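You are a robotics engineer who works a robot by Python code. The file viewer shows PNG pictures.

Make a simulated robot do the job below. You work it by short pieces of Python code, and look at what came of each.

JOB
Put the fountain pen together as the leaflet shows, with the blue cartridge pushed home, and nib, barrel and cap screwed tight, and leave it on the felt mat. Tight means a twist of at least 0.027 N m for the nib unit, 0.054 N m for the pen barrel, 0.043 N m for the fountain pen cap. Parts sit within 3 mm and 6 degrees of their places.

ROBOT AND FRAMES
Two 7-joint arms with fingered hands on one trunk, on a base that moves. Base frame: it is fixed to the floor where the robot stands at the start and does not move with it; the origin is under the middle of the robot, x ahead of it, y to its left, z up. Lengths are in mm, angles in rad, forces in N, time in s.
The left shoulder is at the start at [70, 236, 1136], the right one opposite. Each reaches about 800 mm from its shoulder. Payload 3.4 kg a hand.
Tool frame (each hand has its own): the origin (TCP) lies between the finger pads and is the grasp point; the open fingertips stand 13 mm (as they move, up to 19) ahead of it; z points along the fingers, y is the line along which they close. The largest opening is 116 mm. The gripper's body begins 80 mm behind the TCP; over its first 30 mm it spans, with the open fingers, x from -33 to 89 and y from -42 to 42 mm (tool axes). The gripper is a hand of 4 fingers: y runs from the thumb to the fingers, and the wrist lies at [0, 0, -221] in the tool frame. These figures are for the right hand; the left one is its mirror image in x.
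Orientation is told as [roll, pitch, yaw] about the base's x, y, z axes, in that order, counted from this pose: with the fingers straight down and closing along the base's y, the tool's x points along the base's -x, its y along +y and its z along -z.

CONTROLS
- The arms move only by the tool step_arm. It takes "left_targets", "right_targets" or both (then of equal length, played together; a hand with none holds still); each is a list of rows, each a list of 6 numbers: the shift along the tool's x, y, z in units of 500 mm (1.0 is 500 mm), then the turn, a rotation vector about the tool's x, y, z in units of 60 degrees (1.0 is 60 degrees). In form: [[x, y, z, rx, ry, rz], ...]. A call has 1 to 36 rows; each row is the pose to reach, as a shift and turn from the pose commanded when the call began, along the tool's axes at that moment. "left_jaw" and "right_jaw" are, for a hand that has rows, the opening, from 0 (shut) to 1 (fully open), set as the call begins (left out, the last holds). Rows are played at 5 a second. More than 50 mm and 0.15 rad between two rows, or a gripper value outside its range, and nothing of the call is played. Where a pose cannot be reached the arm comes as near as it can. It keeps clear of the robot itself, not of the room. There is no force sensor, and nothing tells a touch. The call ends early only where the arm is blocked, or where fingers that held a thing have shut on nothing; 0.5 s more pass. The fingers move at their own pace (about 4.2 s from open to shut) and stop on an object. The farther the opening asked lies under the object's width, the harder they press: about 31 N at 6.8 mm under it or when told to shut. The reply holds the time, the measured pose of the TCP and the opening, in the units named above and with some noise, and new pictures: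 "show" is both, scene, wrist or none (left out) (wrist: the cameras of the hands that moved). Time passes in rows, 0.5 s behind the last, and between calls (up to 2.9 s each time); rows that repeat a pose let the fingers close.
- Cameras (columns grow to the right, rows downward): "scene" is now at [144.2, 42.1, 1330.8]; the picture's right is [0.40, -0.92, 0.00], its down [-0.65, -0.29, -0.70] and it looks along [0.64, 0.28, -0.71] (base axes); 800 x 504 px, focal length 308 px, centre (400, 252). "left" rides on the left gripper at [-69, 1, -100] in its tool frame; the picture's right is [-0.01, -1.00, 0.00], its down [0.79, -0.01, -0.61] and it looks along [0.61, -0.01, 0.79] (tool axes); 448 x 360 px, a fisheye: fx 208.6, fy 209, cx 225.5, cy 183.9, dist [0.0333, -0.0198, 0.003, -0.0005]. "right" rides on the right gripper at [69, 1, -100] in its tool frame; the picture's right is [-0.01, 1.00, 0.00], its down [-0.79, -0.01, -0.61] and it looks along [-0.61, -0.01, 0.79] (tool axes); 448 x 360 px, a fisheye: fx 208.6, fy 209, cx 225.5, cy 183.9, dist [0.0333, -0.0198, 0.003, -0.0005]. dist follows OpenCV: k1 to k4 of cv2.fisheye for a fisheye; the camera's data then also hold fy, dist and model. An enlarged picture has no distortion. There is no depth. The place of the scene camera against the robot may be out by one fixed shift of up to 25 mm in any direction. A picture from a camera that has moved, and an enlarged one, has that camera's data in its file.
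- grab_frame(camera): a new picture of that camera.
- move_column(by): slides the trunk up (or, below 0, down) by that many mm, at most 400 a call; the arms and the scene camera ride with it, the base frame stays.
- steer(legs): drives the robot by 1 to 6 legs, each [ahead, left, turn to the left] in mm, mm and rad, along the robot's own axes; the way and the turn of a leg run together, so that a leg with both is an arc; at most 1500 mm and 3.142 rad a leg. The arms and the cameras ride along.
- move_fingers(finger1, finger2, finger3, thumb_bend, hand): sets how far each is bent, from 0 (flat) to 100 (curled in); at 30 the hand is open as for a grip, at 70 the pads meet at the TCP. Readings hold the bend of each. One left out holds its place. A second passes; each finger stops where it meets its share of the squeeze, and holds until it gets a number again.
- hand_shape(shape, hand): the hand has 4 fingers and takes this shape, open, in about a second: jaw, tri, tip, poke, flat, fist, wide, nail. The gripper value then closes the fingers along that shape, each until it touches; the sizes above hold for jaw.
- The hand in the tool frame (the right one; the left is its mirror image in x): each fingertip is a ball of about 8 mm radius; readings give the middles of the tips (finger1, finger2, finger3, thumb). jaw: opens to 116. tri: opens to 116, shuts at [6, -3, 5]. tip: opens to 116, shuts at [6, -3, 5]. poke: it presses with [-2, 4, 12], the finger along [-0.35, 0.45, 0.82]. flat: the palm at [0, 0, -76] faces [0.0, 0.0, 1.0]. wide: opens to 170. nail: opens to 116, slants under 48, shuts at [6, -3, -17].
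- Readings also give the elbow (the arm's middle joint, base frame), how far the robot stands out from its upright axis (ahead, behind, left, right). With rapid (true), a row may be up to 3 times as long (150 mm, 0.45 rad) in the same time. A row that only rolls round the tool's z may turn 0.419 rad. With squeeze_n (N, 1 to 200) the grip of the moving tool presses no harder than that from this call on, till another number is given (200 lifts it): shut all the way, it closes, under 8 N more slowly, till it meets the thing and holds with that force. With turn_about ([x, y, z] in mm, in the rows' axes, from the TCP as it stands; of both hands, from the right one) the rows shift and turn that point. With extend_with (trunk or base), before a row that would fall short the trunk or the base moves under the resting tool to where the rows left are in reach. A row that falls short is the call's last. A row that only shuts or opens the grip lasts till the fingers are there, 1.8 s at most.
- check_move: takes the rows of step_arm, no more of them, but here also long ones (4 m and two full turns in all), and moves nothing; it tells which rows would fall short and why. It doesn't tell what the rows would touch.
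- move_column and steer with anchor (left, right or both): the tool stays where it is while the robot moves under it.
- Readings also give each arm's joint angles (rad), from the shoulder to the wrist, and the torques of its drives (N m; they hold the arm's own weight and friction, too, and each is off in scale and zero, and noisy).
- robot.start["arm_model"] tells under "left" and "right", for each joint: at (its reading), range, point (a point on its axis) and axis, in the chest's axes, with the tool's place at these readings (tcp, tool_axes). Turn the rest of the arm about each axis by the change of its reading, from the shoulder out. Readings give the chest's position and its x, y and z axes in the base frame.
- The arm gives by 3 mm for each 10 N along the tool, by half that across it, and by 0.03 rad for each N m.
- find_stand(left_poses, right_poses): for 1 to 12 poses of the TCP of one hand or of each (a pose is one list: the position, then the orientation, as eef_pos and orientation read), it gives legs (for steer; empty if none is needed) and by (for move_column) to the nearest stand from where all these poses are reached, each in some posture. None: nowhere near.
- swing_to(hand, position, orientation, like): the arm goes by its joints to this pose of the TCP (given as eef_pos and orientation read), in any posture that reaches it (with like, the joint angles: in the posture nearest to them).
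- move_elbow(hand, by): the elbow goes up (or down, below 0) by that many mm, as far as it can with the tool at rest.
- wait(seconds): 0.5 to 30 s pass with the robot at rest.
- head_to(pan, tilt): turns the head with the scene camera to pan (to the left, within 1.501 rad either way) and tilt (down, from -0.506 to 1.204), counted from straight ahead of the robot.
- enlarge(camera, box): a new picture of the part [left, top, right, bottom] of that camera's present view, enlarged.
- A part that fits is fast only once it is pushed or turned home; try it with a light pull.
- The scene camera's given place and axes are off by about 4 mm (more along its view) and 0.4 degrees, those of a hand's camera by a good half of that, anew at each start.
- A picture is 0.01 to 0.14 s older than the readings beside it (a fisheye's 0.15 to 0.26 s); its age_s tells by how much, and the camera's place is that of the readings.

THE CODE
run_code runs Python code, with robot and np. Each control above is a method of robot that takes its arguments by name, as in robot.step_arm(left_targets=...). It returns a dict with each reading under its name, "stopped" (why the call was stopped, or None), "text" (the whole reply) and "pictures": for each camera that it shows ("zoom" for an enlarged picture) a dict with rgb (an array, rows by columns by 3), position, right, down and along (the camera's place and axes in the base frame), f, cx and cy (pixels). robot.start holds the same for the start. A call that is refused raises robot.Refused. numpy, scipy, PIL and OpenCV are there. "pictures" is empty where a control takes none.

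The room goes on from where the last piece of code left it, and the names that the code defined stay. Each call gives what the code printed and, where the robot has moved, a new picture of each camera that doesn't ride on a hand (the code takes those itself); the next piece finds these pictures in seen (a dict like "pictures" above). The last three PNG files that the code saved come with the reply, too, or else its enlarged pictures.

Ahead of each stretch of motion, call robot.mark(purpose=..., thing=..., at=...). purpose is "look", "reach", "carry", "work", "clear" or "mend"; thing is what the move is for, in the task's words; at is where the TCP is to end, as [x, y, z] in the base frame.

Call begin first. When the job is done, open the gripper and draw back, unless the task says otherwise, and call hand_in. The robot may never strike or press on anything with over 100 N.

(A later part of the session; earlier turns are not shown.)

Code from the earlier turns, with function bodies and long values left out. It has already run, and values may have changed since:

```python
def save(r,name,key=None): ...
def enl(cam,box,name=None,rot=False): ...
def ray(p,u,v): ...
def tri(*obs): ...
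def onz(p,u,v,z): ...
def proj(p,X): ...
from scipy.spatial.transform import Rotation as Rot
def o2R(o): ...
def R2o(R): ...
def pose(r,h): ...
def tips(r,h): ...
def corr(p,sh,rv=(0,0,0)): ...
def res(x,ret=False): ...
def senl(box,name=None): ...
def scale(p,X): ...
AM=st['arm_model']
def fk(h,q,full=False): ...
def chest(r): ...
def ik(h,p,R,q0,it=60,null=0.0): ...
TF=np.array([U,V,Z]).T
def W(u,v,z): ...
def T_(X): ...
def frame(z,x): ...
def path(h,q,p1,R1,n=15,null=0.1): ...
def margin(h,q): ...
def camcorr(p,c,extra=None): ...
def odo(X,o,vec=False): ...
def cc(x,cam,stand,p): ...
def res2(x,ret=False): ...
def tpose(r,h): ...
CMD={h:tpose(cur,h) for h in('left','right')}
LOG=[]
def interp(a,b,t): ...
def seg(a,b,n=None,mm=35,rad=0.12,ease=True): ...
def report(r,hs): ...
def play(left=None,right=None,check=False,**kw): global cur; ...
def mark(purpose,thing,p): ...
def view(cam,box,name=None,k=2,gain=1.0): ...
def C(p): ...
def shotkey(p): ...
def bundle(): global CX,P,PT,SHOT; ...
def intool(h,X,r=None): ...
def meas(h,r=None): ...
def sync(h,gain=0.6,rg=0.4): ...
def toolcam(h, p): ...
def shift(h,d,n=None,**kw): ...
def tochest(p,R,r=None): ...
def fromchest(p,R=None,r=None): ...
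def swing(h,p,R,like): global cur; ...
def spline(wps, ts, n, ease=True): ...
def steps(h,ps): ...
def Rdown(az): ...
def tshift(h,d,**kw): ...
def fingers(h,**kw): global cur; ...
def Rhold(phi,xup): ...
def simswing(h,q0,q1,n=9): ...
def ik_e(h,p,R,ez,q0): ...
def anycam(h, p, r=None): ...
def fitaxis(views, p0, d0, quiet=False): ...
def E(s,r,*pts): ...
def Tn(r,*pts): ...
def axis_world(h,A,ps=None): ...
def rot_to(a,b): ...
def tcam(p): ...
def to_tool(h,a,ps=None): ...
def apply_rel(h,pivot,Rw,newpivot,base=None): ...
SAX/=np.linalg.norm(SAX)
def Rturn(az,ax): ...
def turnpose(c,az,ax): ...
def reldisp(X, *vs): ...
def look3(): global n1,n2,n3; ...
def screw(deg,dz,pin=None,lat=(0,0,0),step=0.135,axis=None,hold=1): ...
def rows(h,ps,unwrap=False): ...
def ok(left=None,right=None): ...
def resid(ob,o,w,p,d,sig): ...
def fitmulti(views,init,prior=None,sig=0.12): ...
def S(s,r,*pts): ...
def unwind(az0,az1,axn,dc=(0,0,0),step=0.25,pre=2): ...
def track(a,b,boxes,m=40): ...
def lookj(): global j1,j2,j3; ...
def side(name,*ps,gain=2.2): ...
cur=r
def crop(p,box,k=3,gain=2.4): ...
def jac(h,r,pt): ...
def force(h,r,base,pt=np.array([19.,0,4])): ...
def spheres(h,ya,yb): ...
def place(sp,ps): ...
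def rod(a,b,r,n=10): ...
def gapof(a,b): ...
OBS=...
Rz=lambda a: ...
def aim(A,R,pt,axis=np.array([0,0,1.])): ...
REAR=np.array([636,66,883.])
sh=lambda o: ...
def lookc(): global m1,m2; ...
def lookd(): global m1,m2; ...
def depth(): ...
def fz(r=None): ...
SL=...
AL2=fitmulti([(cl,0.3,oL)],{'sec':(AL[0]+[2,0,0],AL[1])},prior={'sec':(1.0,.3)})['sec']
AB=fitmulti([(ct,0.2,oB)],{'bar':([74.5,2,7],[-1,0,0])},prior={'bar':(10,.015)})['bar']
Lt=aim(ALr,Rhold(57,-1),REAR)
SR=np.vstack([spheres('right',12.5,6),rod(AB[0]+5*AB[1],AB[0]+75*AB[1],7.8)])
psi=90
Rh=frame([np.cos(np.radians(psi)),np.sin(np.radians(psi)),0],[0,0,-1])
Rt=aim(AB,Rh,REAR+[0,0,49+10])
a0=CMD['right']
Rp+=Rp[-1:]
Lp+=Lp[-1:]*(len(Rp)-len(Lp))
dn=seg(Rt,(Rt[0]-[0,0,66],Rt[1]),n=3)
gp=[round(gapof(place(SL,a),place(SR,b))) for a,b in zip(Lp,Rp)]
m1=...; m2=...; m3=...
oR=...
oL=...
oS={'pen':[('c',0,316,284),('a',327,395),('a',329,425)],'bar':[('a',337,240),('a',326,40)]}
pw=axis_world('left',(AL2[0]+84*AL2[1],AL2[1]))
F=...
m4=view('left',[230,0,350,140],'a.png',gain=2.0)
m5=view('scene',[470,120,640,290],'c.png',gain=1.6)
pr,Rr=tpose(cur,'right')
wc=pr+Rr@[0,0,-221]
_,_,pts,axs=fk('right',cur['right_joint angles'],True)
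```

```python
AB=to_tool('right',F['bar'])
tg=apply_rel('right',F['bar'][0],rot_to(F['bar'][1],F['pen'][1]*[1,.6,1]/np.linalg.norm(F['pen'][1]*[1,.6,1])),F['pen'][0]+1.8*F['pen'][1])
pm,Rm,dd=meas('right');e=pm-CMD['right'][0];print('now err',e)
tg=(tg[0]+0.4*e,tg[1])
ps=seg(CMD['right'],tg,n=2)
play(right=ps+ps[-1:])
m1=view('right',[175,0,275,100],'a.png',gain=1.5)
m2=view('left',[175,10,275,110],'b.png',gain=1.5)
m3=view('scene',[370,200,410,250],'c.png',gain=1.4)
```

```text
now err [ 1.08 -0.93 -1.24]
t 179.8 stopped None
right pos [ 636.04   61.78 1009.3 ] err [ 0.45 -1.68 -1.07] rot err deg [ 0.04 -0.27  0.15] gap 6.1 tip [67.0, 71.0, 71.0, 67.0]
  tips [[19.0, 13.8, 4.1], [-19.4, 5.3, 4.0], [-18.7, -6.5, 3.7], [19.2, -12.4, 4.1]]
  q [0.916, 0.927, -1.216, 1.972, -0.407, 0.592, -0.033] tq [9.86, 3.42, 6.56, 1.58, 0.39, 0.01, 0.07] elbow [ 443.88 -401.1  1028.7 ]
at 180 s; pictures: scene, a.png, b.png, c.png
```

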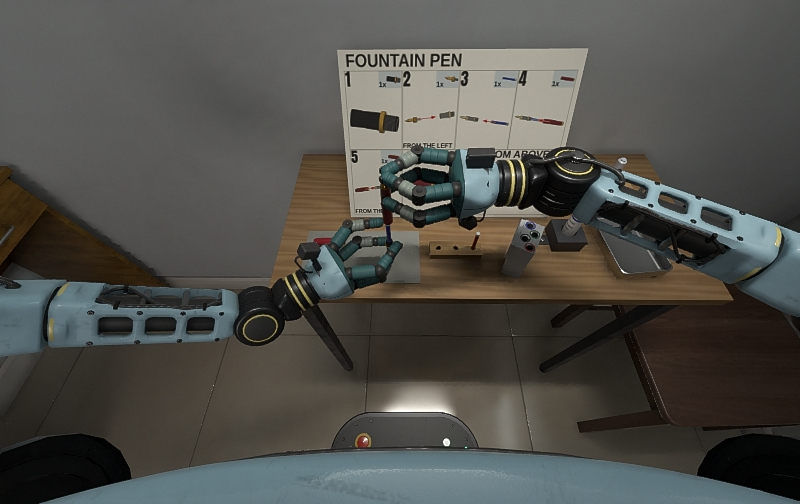

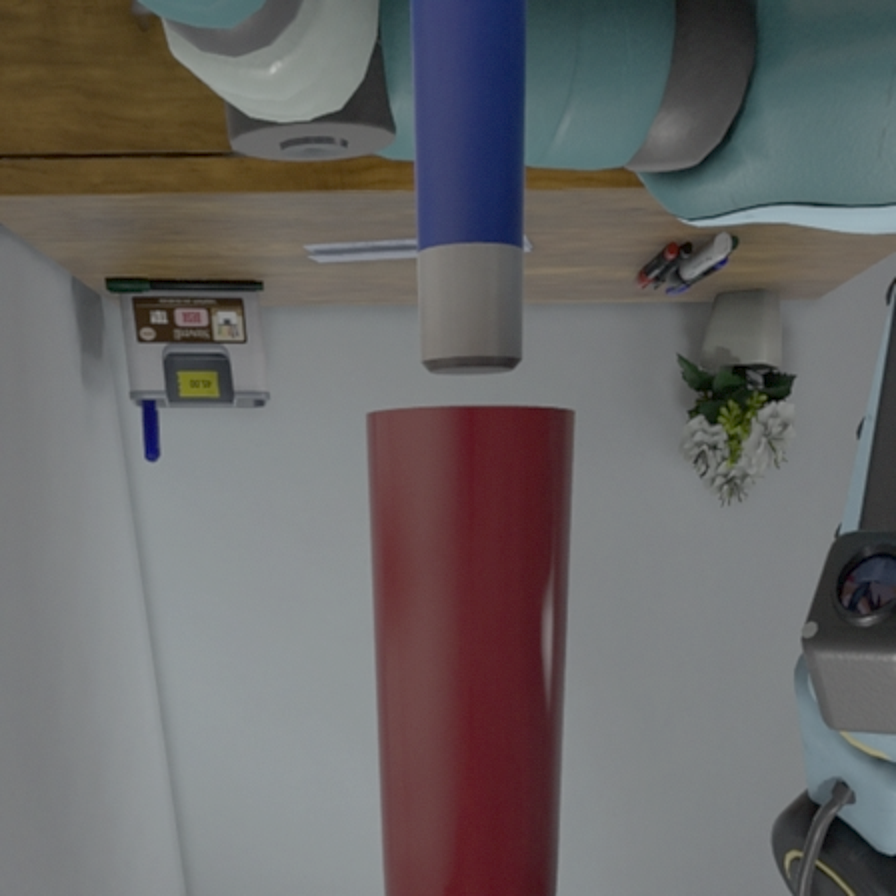

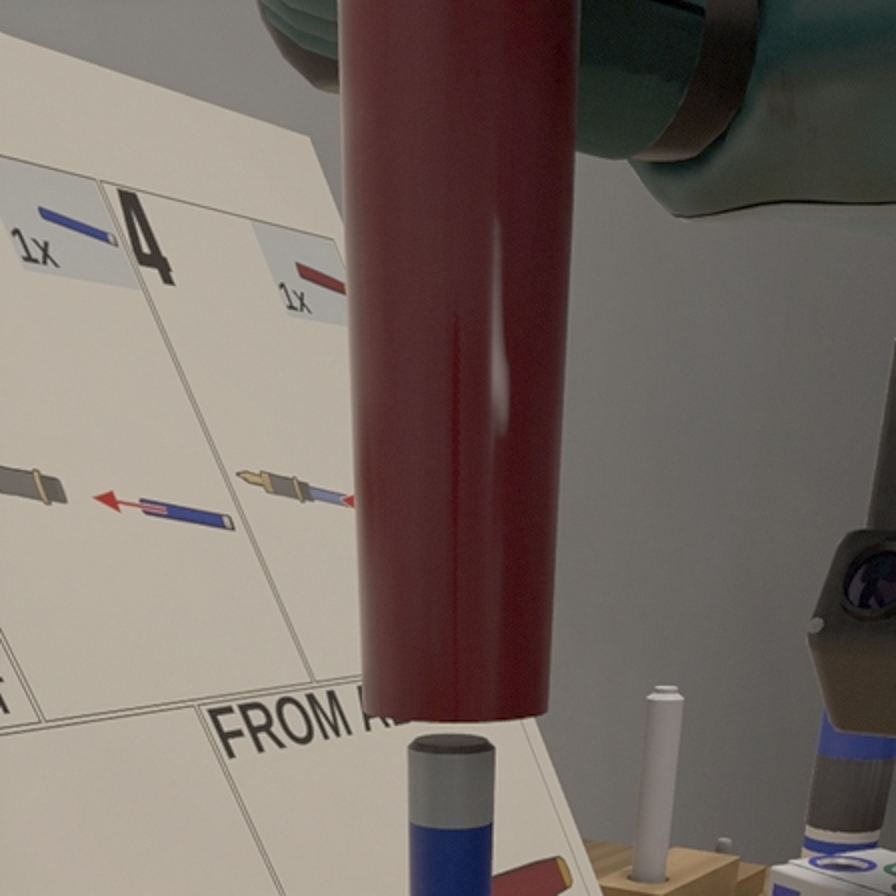

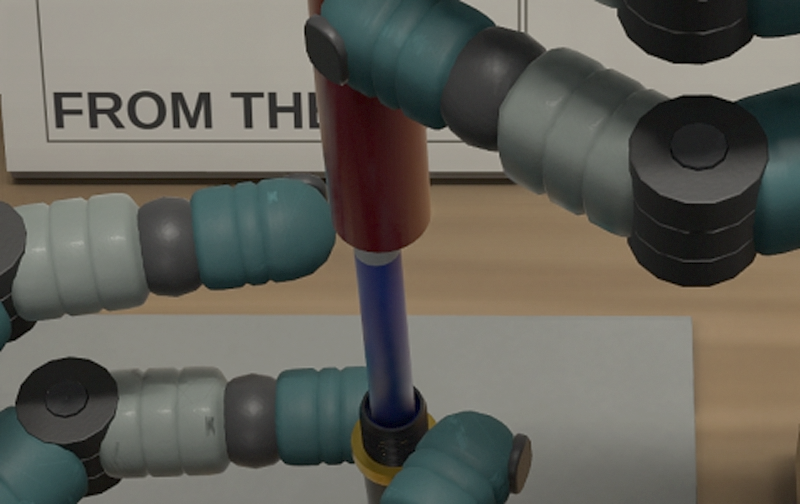

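```python
ps=shift('right',[0,0.5,-5],n=1)
ps+=seg(ps[-1],(CMD['right'][0]+[0,0.25,-48],CMD['right'][1]),n=5)
play(right=ps+ps[-1:])
def lookb():
    global m1,m2,m3
    m1=view('right',[190,0,265,75],'a.png',gain=1.8)
    m2=view('left',[190,130,265,205],'b.png',gain=1.8)
    m3=view('scene',[370,210,410,255],'c.png',gain=1.4)
lookb()
print(cur['left_joint torques'])
```

```text
t 181.5 stopped None
right pos [635.01  61.29 960.3 ] err [-0.58 -2.41 -2.07] rot err deg [ 0.1  -0.24  0.2 ] gap 6.1 tip [67.0, 71.0, 71.0, 67.0]
  tips [[19.0, 13.8, 4.1], [-19.4, 5.3, 4.0], [-18.7, -6.5, 3.7], [19.2, -12.4, 4.1]]
  q [0.803, 0.887, -1.211, 1.892, -0.407, 0.632, -0.161] tq [9.35, 3.27, 6.21, 2.42, 0.39, 0.09, 0.07] elbow [ 436.73 -390.98 1010.3 ]
[9.63, 1.69, 5.96, 3.19, -0.34, 0.7, -0.04]
at 181 s; pictures: scene, a.png, b.png, c.png
```

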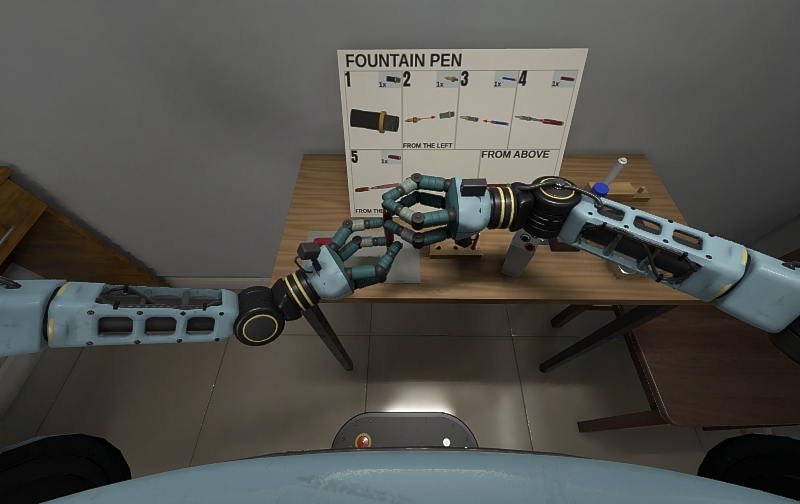

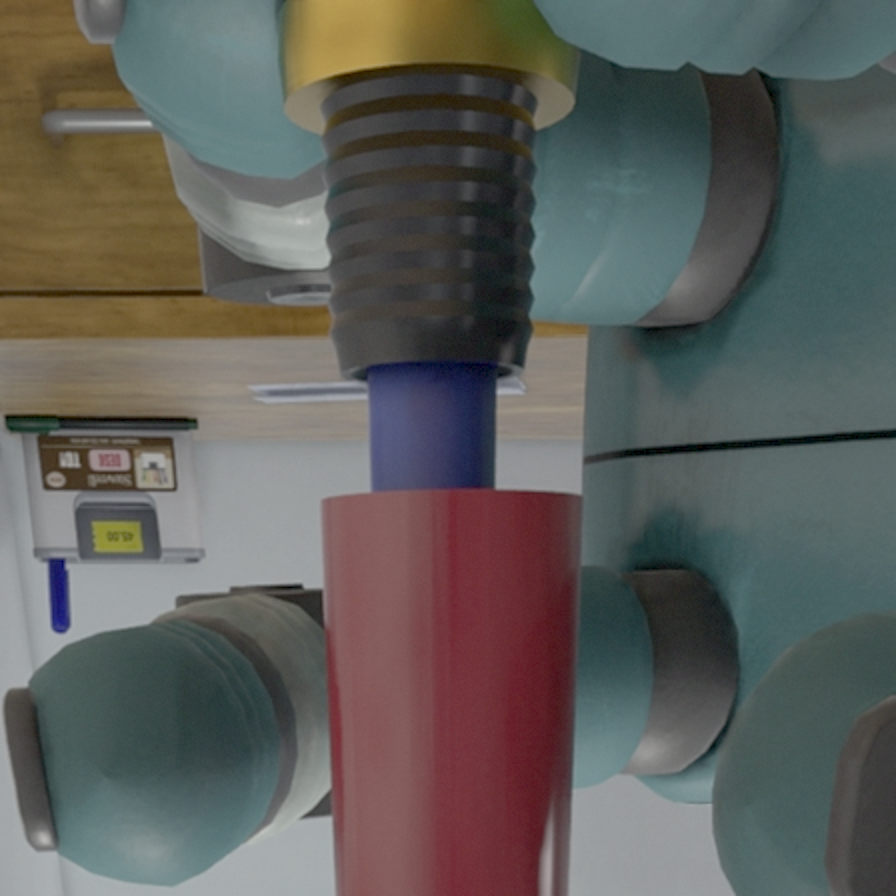

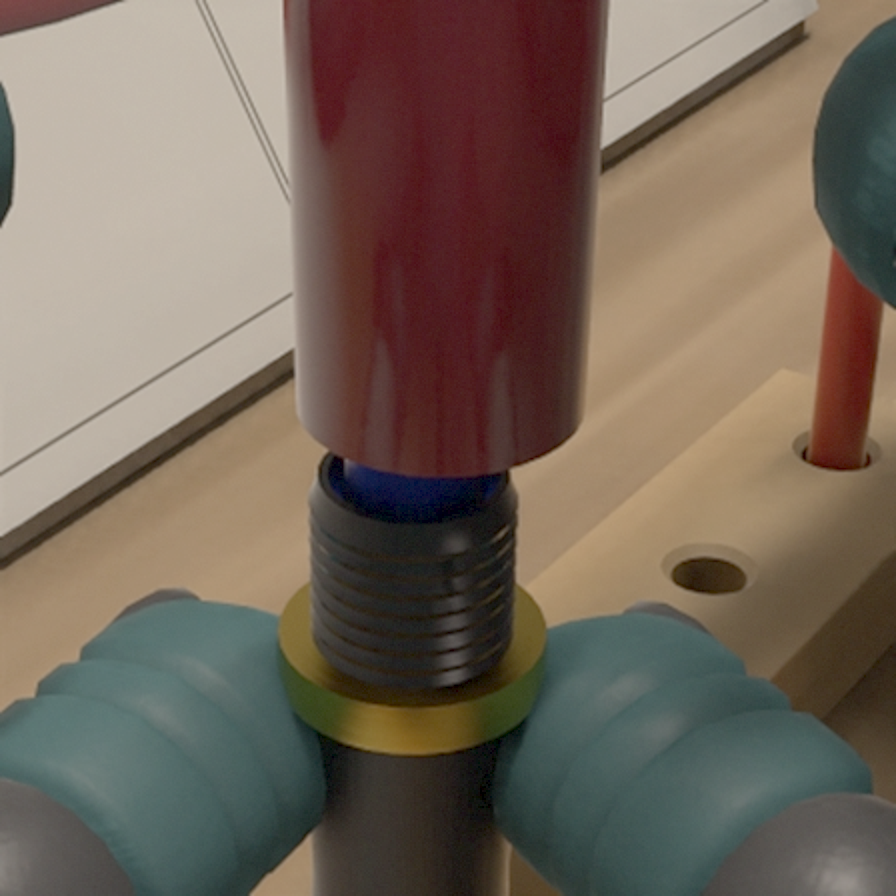

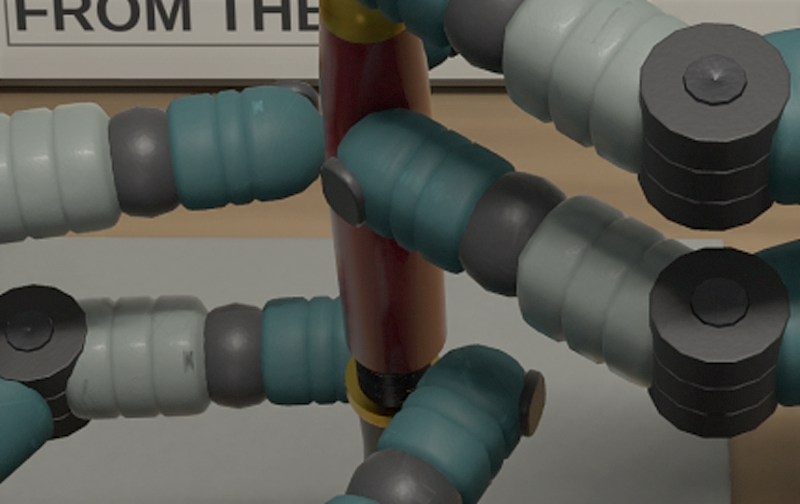

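```python
lookb()
print(scale(tcam(m1),REAR),scale(tcam(m2),REAR),tcam(m1)['right'],tcam(m2)['right'])
```

```text
0.054996348730410614 0.05349863639902132 [-1. -0.  0.] [-0.84 -0.55  0.01]
at 181 s; pictures: a.png, b.png, c.png
```

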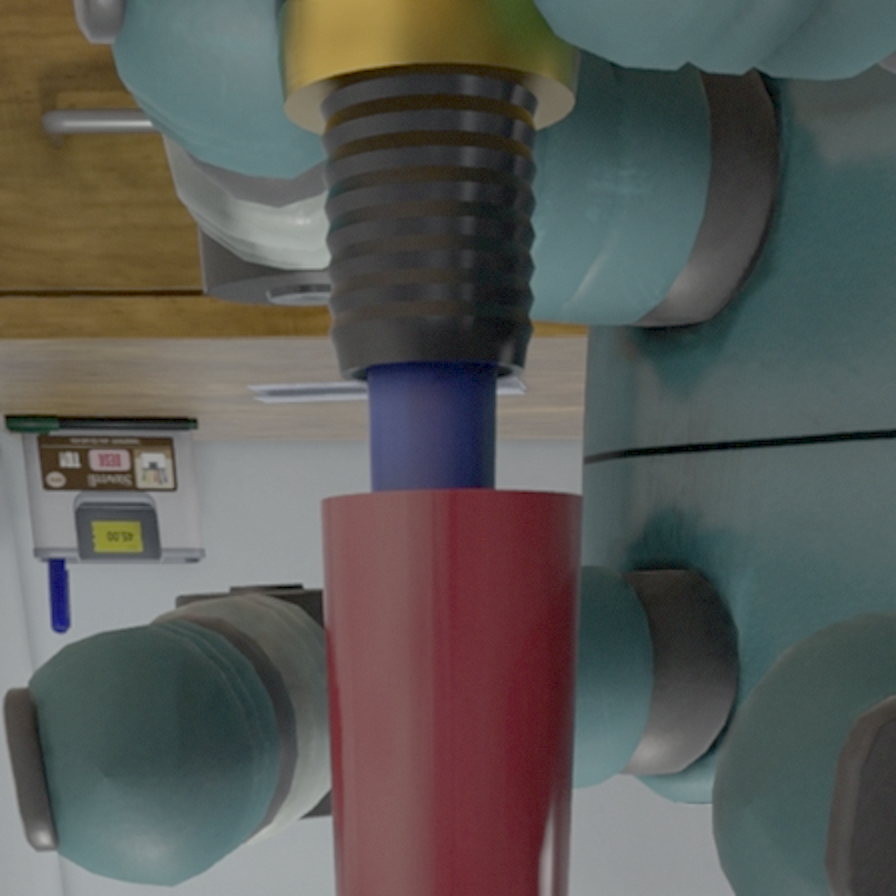

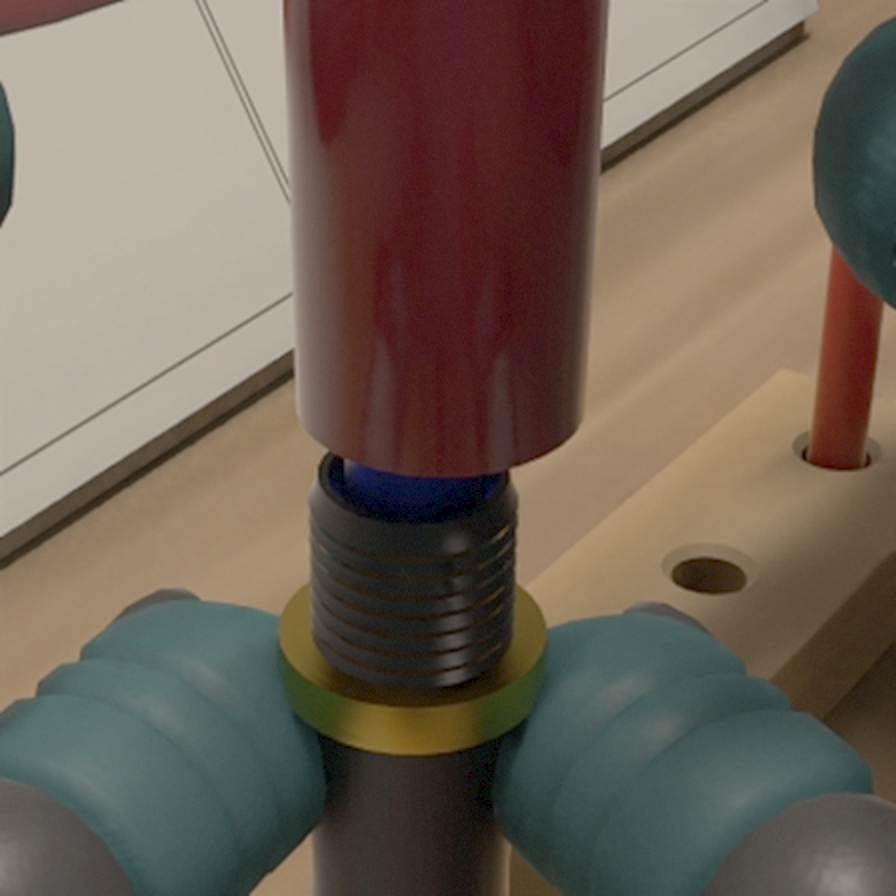

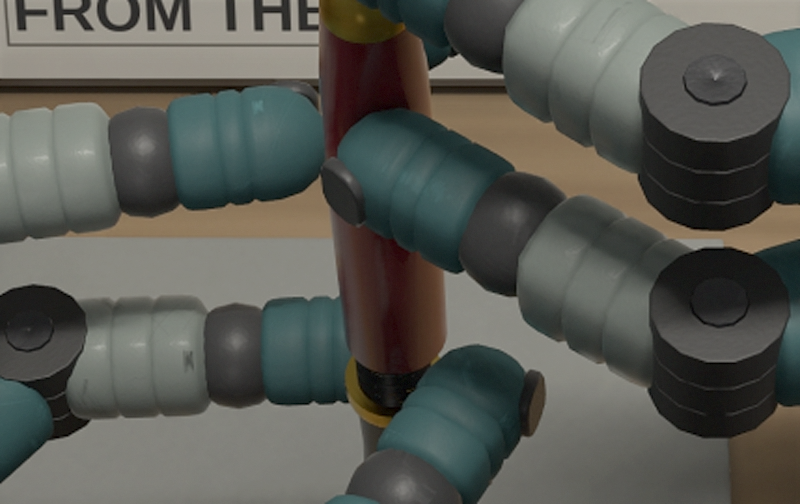

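```python
baseL=np.mean([r['left_joint torques'] for r in LOG[-3:]],0);baseR=np.array(cur['right_joint torques'])
ps=shift('right',[0.9,0.8,-1.8],n=1)+shift('right',[0.9,0.8,-4.6],n=1)
play(right=ps+ps[-1:])
lookb();print(fz())
```

```text
t 182.1 stopped None
right pos [636.42  62.1  956.7 ] err [-0.07 -2.4  -1.07] rot err deg [ 0.1  -0.25  0.32] gap 6.1 tip [67.0, 71.0, 71.0, 67.0]
  tips [[19.0, 13.8, 4.1], [-19.4, 5.3, 4.0], [-18.7, -6.5, 3.7], [19.2, -12.4, 4.1]]
  q [0.798, 0.876, -1.211, 1.876, -0.408, 0.637, -0.169] tq [8.65, 2.79, 6.27, 1.8, 0.47, 0.26, 0.01] elbow [ 436.47 -388.05 1006.4 ]
(-0.0, 0.2)
at 182 s; pictures: scene, a.png, b.png, c.png
```

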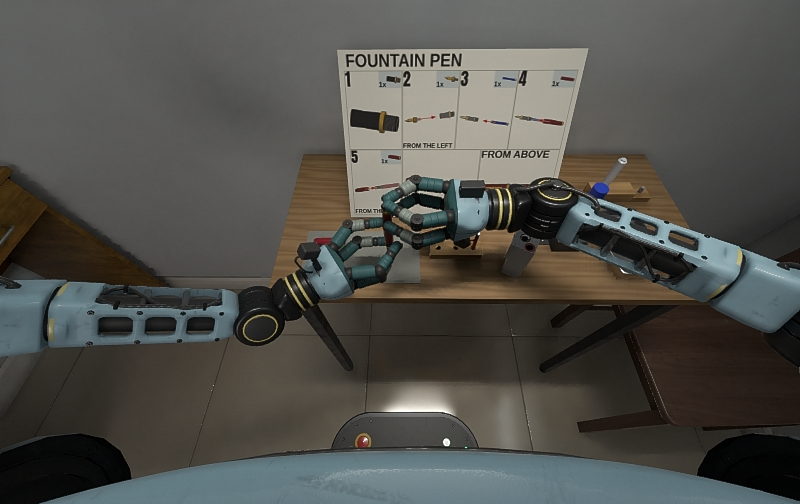

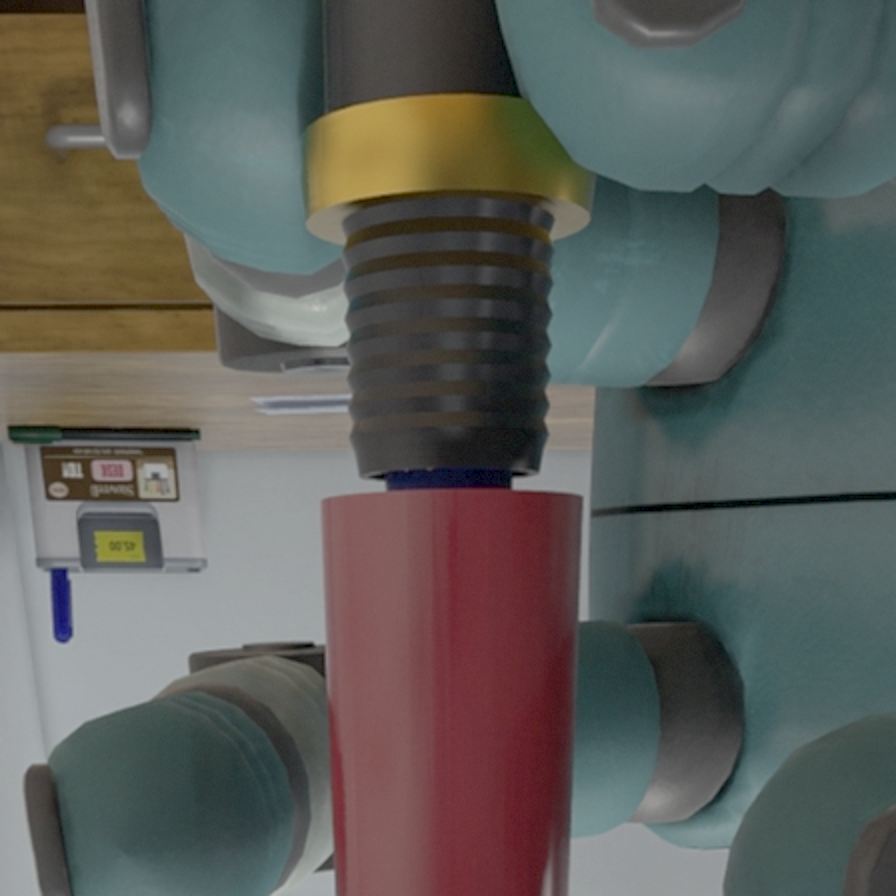

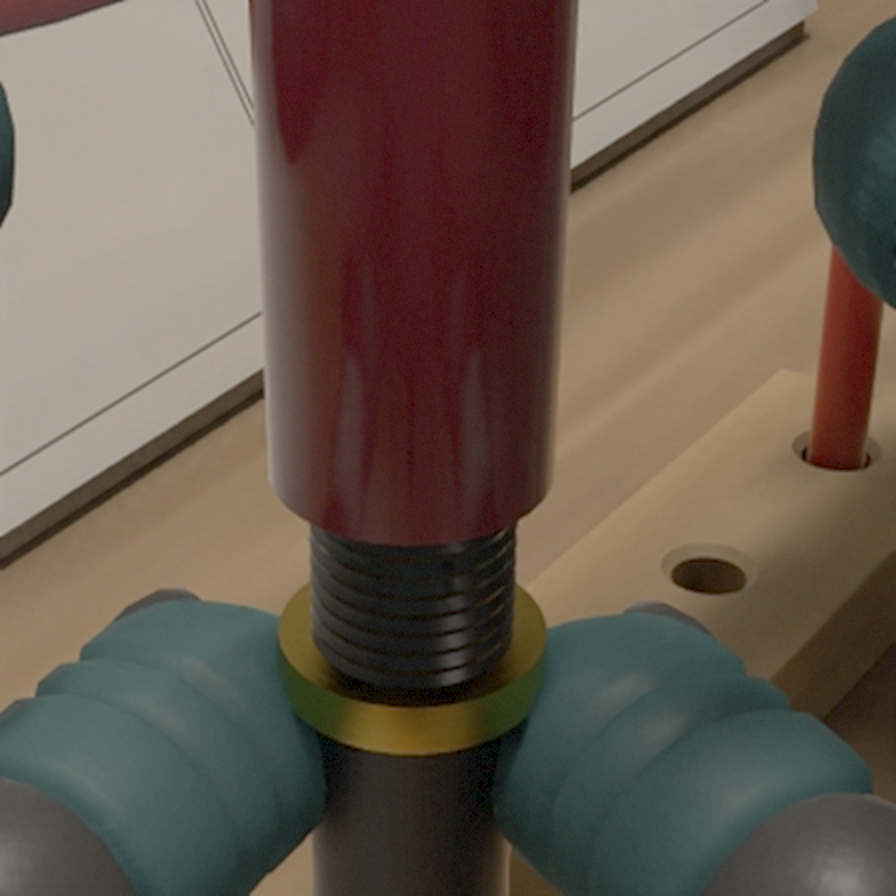

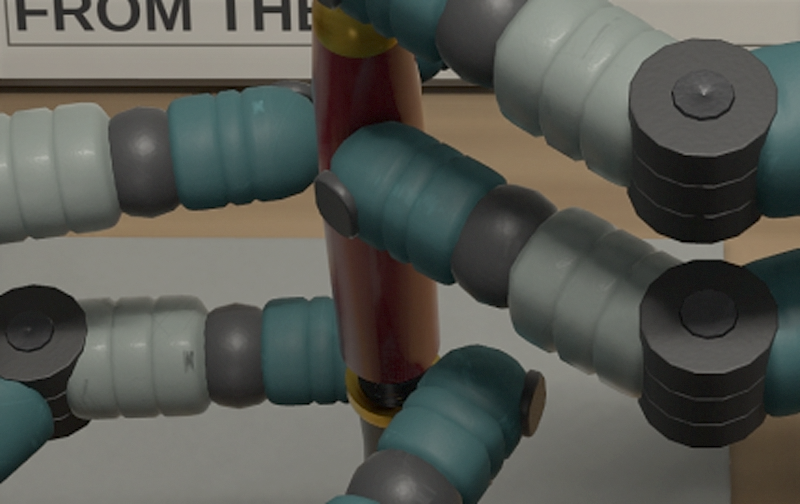

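```python
ps=shift('right',[0,-0.2,-7.2],n=3,ease=False)
play(right=ps+ps[-1:])
lookb();print(fz())
```

```text
t 183.1 stopped None
right pos [636.22  61.64 950.3 ] err [-0.28 -2.67 -0.27] rot err deg [ 0.14 -0.19  0.26] gap 6.1 tip [67.0, 71.0, 71.0, 67.0]
  tips [[19.0, 13.8, 4.1], [-19.4, 5.3, 4.0], [-18.7, -6.5, 3.7], [19.2, -12.4, 4.1]]
  q [0.784, 0.867, -1.211, 1.861, -0.408, 0.644, -0.183] tq [8.35, 3.27, 5.22, 1.35, 0.16, 0.1, 0.04] elbow [ 439.29 -386.43 1005.  ]
(1.3, 2.4)
at 183 s; pictures: scene, a.png, b.png, c.png
```

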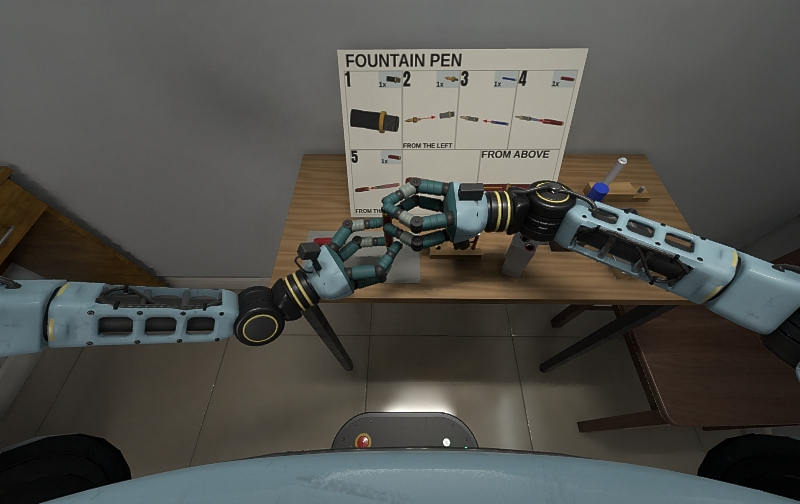

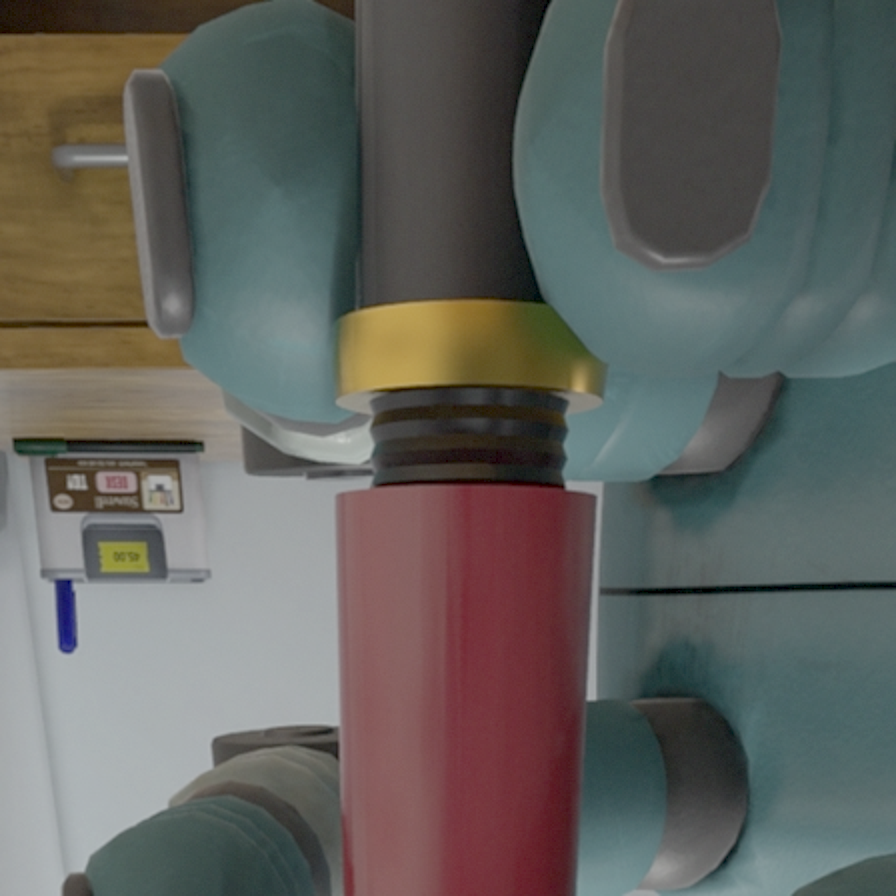

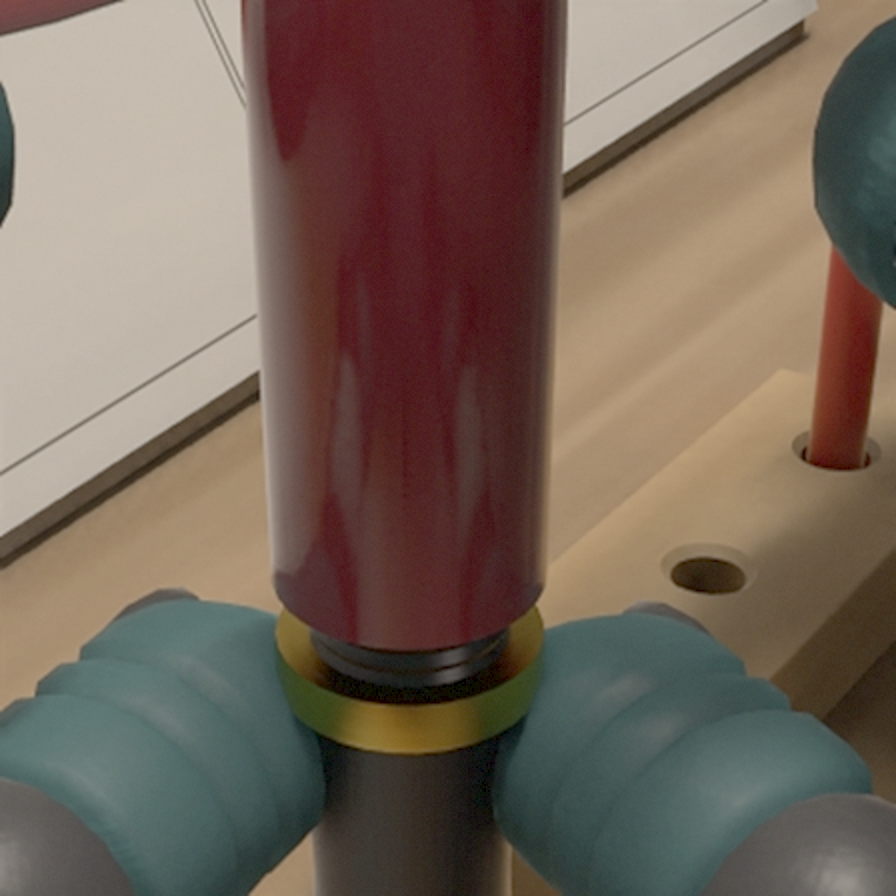

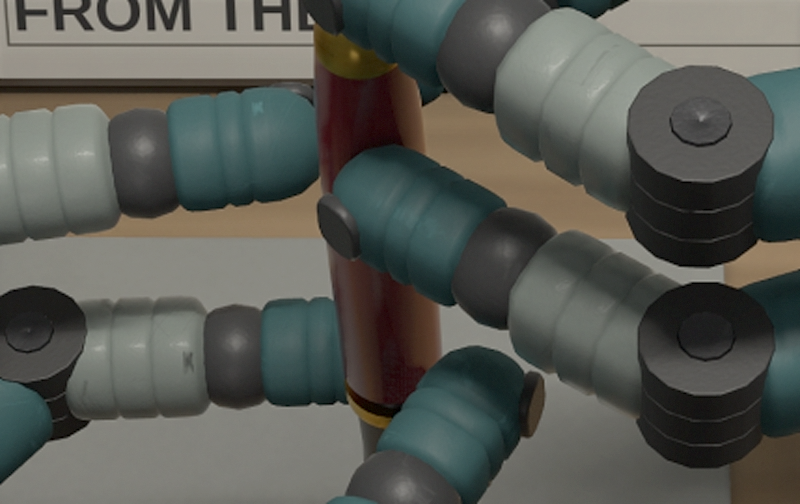

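```python
print(SAX)
pr,Rr=CMD['right'];pm,Rm,dd=meas('right')
ct=toolcam('right',m1)
bw=axis_world('right',AB,(pm,Rm));print(bw, axis_world('left',(AL2[0]+28.7*AL2[1],AL2[1])))
cB=np.array([635.5,67.6,932.0]);PINB=np.array([18.9,0.6,4.1])
def Rpa(pitch,az): return Rot.from_rotvec([0,0,np.radians(az+90)]).as_matrix()@Rot.from_rotvec([np.radians(pitch),0,0]).as_matrix()@Rdown(-90)
print(np.degrees(Rot.from_matrix(Rr@Rpa(90,-90).T).as_rotvec()))
dv0=Rot.from_matrix(Rr@Rpa(90,-90).T).as_rotvec();c0=pr+Rr@PINB
sm=lambda t:(lambda x:0.5*x+0.5*(3*x*x-2*x**3))(min(1,max(0,t)))
Rp=[CMD['right']]*3
for i in range(1,29):
    a=sm(i/11);b=sm((i-8)/20)
    Rn=Rot.from_rotvec((1-a)*dv0).as_matrix()@Rpa(90*(1-a),-90+240*b)
    Rp.append((c0+a*(cB-c0)-Rn@PINB,Rn))
Rp+=Rp[-1:]
SL=np.vstack([spheres('left',27,12)]);SR=spheres('right',23.5,23.5);BAR=rod(cB-[0,0,50],cB+[0,0,19],7.2)
print([round(gapof(place(SL,CMD['left']),place(SR,b))) for b in Rp],[round(gapof(BAR,place(SR,b))) for b in Rp],steps('right',Rp),ok(right=Rp))
q=np.array(cur['right_joint angles'])
for i,b in enumerate(Rp):
    q,e=ik('right',*tochest(b[0],b[1]),q,it=16,null=.0)
    if i%4==3: print(i,q,fromchest(fk('right',q,True)[2][3]))
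print(AM['right']['range'])
```

```text
[0.08 0.   1.  ]
(array([636.51,  68.24, 875.5 ]), array([-0.,  0.,  1.])) (array([636.2 ,  66.92, 877.05]), array([ 0., -0.,  1.]))
[-0.84 -0.17  0.  ]
[9, 9, 9, 10, 11, 12, 12, 12, 12, 12, 12, 11, 10, 9, 9, 10, 9, 10, 13, 13, 10, 10, 12, 14, 12, 10, 9, 9, 10, 10, 11, 11] [6, 6, 6, 6, 6, 6, 6, 6, 6, 6, 6, 6, 6, 6, 6, 6, 6, 6, 6, 6, 6, 6, 6, 6, 6, 6, 6, 6, 6, 6, 6, 6] (np.float64(4.9), 0.261) True
3 [ 0.9   0.88 -1.3   1.9  -0.49  0.58 -0.05] [ 449.56 -390.66 1020.71]
7 [ 1.74  0.74 -1.89  1.99 -1.04  0.55  0.91] [ 511.1  -360.69 1163.08]
11 [ 2.02  0.24 -1.99  1.71 -1.07  1.04  1.16] [ 541.18 -235.19 1244.8 ]
15 [ 2.    0.12 -1.94  1.66 -1.15  1.25  0.55] [ 545.32 -202.42 1241.59]
19 [ 1.93  0.21 -1.86  1.73 -1.25  1.32 -0.4 ] [ 550.36 -226.7  1223.95]
23 [ 1.85  0.27 -1.79  1.73 -1.32  1.39 -1.46] [ 553.94 -241.91 1204.9 ]
27 [ 1.79  0.25 -1.74  1.65 -1.37  1.44 -2.38] [ 557.81 -238.32 1190.81]
31 [ 1.77  0.23 -1.72  1.61 -1.38  1.46 -2.83] [ 559.85 -231.85 1184.97]
[[-1.15192, 2.96706], [-0.40143, 2.56563], [-2.56563, 2.56563], [0.03491, 2.51327], [-2.86234, 2.86234], [-2.00713, 2.00713], [-3.00197, 3.00197]]
at 183 s; pictures: scene
```

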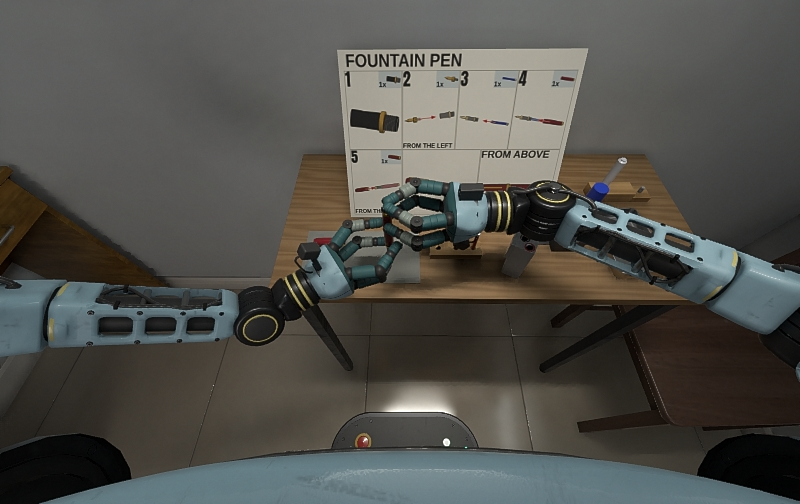

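```python
cB=np.array([636.2,67.8,932.0])
Rp=[CMD['right']]*3
for i in range(1,32):
    a=sm(i/14);b=sm((i-11)/20)
    Rn=Rot.from_rotvec((1-a)*dv0).as_matrix()@Rpa(90*(1-a),-90+240*b)
    Rp.append((c0+a*(cB-c0)-Rn@PINB,Rn))
Rp+=Rp[-1:]
if ok(right=Rp):
    mark('reach','pen barrel',Rp[-1][0])
    play(right=Rp,right_jaw=0.27,rapid=True)
def looke():
    global m1,m2
    m1=view('right',[175,80,280,185],'a.png',gain=1.7)
    m2=view('left',[140,40,315,215],'b.png',gain=1.8)
looke()
ct=toolcam('right',m1);print(proj(ct,[18.9,0,-20]),proj(ct,[18.9,0,4]),proj(ct,[18.9,0,59]),scale(ct,[19,0,-20]))
```

```text
t 191.2 stopped None
right pos [651.87  57.39 936.2 ] err [-0.4  -0.44  0.1 ] rot err deg [-0.12  0.14  0.05] gap 32.4 tip [59.0, 60.0, 60.0, 59.0]
  tips [[19.0, 23.7, 3.8], [-19.4, 23.9, 3.9], [-19.1, -23.4, 3.8], [19.5, -23.8, 4.4]]
  q [1.768, 0.248, -1.719, 1.63, -1.386, 1.463, -2.827] tq [11.99, 1.91, 6.89, -2.19, -0.04, 0.0, 0.04] elbow [ 556.76 -232.7  1184.3 ]
[441.98 742.02] [439.72 559.68] [436.62 309.4 ] 0.058354186725924
at 191 s; pictures: scene, a.png, b.png
```

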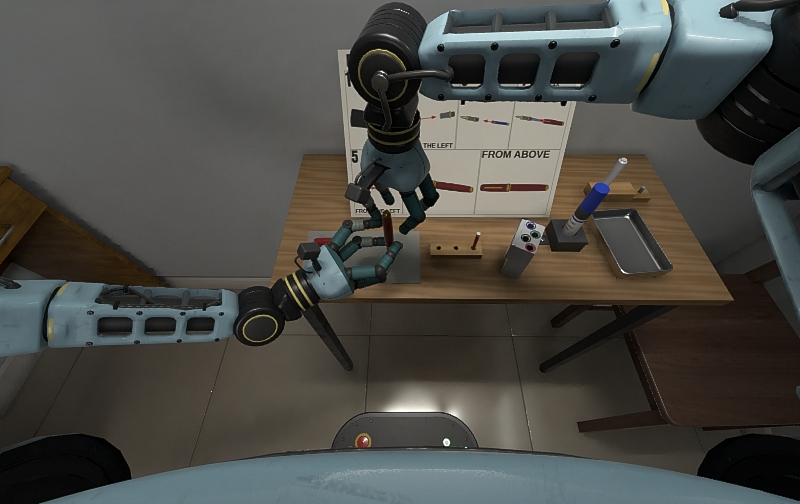

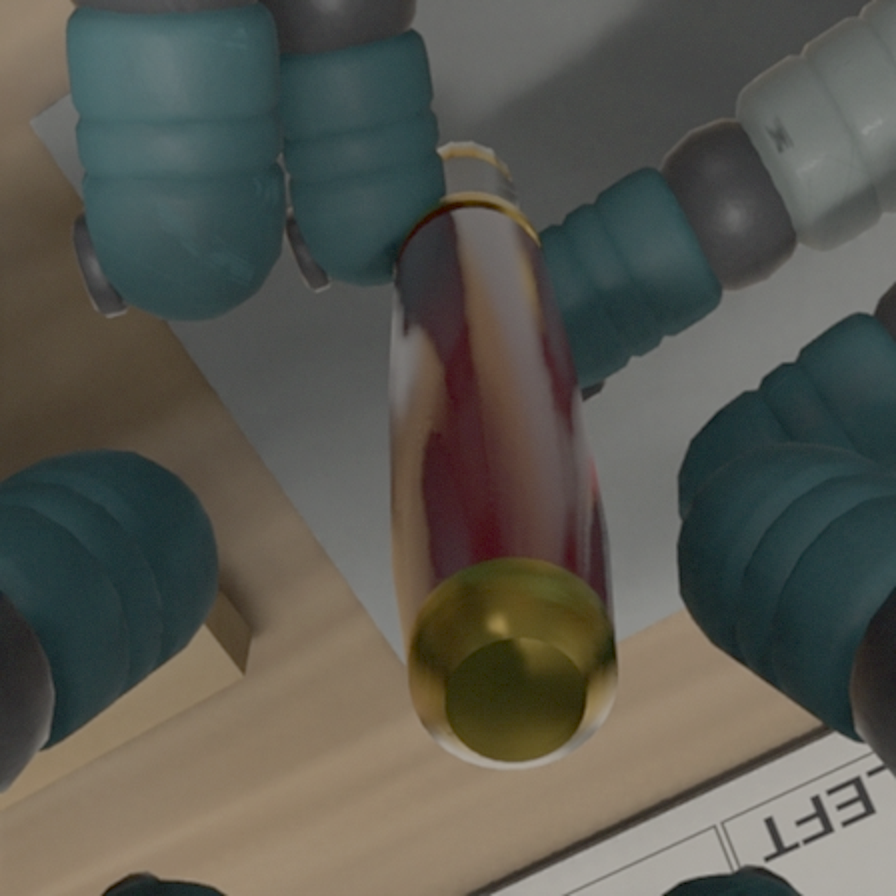

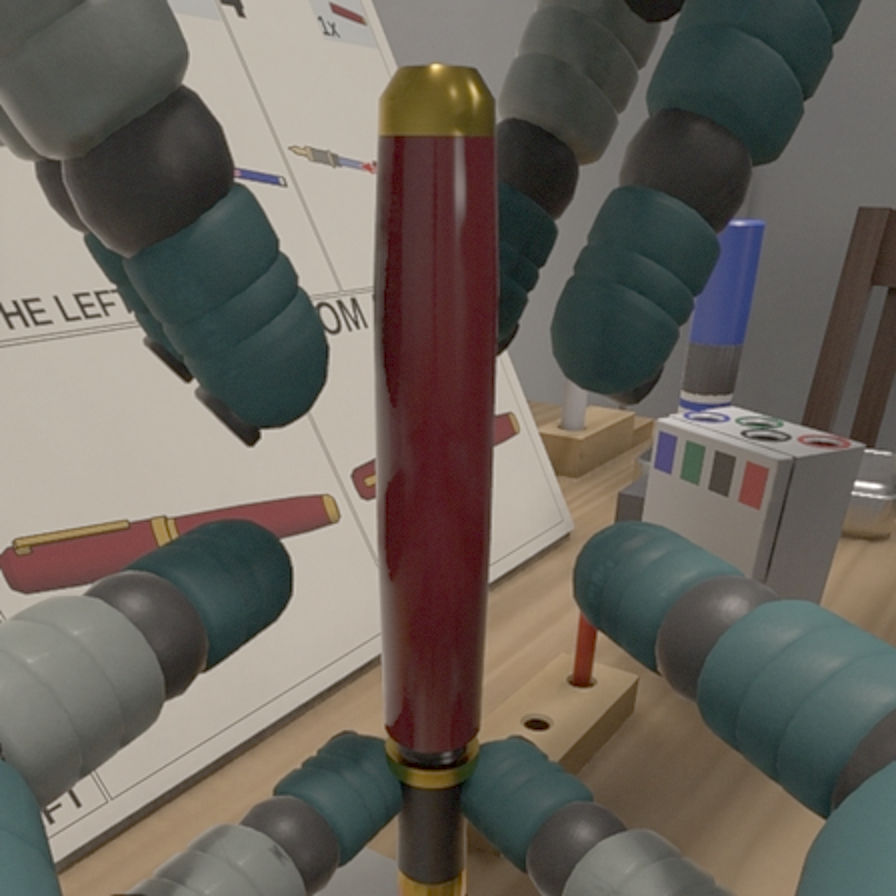

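```python
oR={'bar':[('c',80,516,698)]+E(0,7.5,(470,207))+Tn(7.5,(395,290),(549,280),(389,380),(574,370))}
oL={'bar':[('c',80,437,69)]+E(0,7.5,(432,753))+Tn(7.5,(384,720),(481,720),(378,520),(491,520))+[('a',436,340)]}
Ar=fitmulti([(ct,0.3,oR)],{'bar':([21,3,59],[0,0,-1])},prior={'bar':(3,.1)})['bar'];print('at pinch',Ar[0]+55*Ar[1])
F=fitmulti([(tcam(m2),0.3,oL),(tcam(m1),2,oR)],{'bar':([636,67,877],[0,0,1])})
cl=tcam(m2);pr,Rr=tpose(cur,'right')
for t in cur['right_fingertips']: X=pr+Rr@np.array(t);print(proj(cl,X),8/scale(cl,X))
print('pinch',pr+Rr@PINB,'bar',F['bar'][0]+55*F['bar'][1],'by right cam',pr+Rr@(Ar[0]+55*Ar[1]),Rr@Ar[1])
```

```text
cost 1.9 n 16 shifts [-0.   -0.    0.01] worst [4 6 5] [1.48 1.07 0.96]
bar [21.05  3.34 58.04] [0.024, 0.01, -1.0] sd ang [0.16 0.42]
at pinch [22.38  3.88  3.05]
cost 3.5 n 28 shifts [-0.01  0.04  0.01  0.62 -3.3  -0.63] worst [21 15 13] [1.65 1.34 1.27]
bar [635.77  66.84 876.41] [-0.012, 0.022, 1.0] sd ang [0.21 0.18]
[243.81 342.42] 74.03145544379761
[164.85 301.87] 56.56781341450775
[460.37 286.78] 49.302621961413884
[604.59 323.02] 61.8780500958426
pinch [635.78  67.34 932.12] bar [635.11  68.04 931.39] by right cam [634.41  71.92 933.16] [-0.01  0.02  1.  ]
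at 191 s; pictures: none, as the robot has not moved
```

```python
ps=tshift('right',[2.9,3.0,-1.0],n=1)
play(right=ps*6,right_jaw=0,squeeze_n=20)
looke();print(fz()[0])
```

```text
t 193.0 stopped None
right pos [651.01  60.87 937.1 ] err [-0.25 -1.01  0.  ] rot err deg [-0.12  0.14 -0.  ] gap 6.6 tip [64.0, 70.0, 70.0, 66.0]
  tips [[20.3, 16.3, 5.0], [-19.7, 6.6, 4.3], [-19.5, -7.5, 5.4], [19.1, -13.4, 3.9]]
  q [1.77, 0.237, -1.716, 1.625, -1.384, 1.466, -2.82] tq [12.07, 1.87, 6.75, -2.06, -0.07, 0.03, 0.06] elbow [ 557.98 -230.92 1186.8 ]
0.0
at 193 s; pictures: scene, a.png, b.png
```

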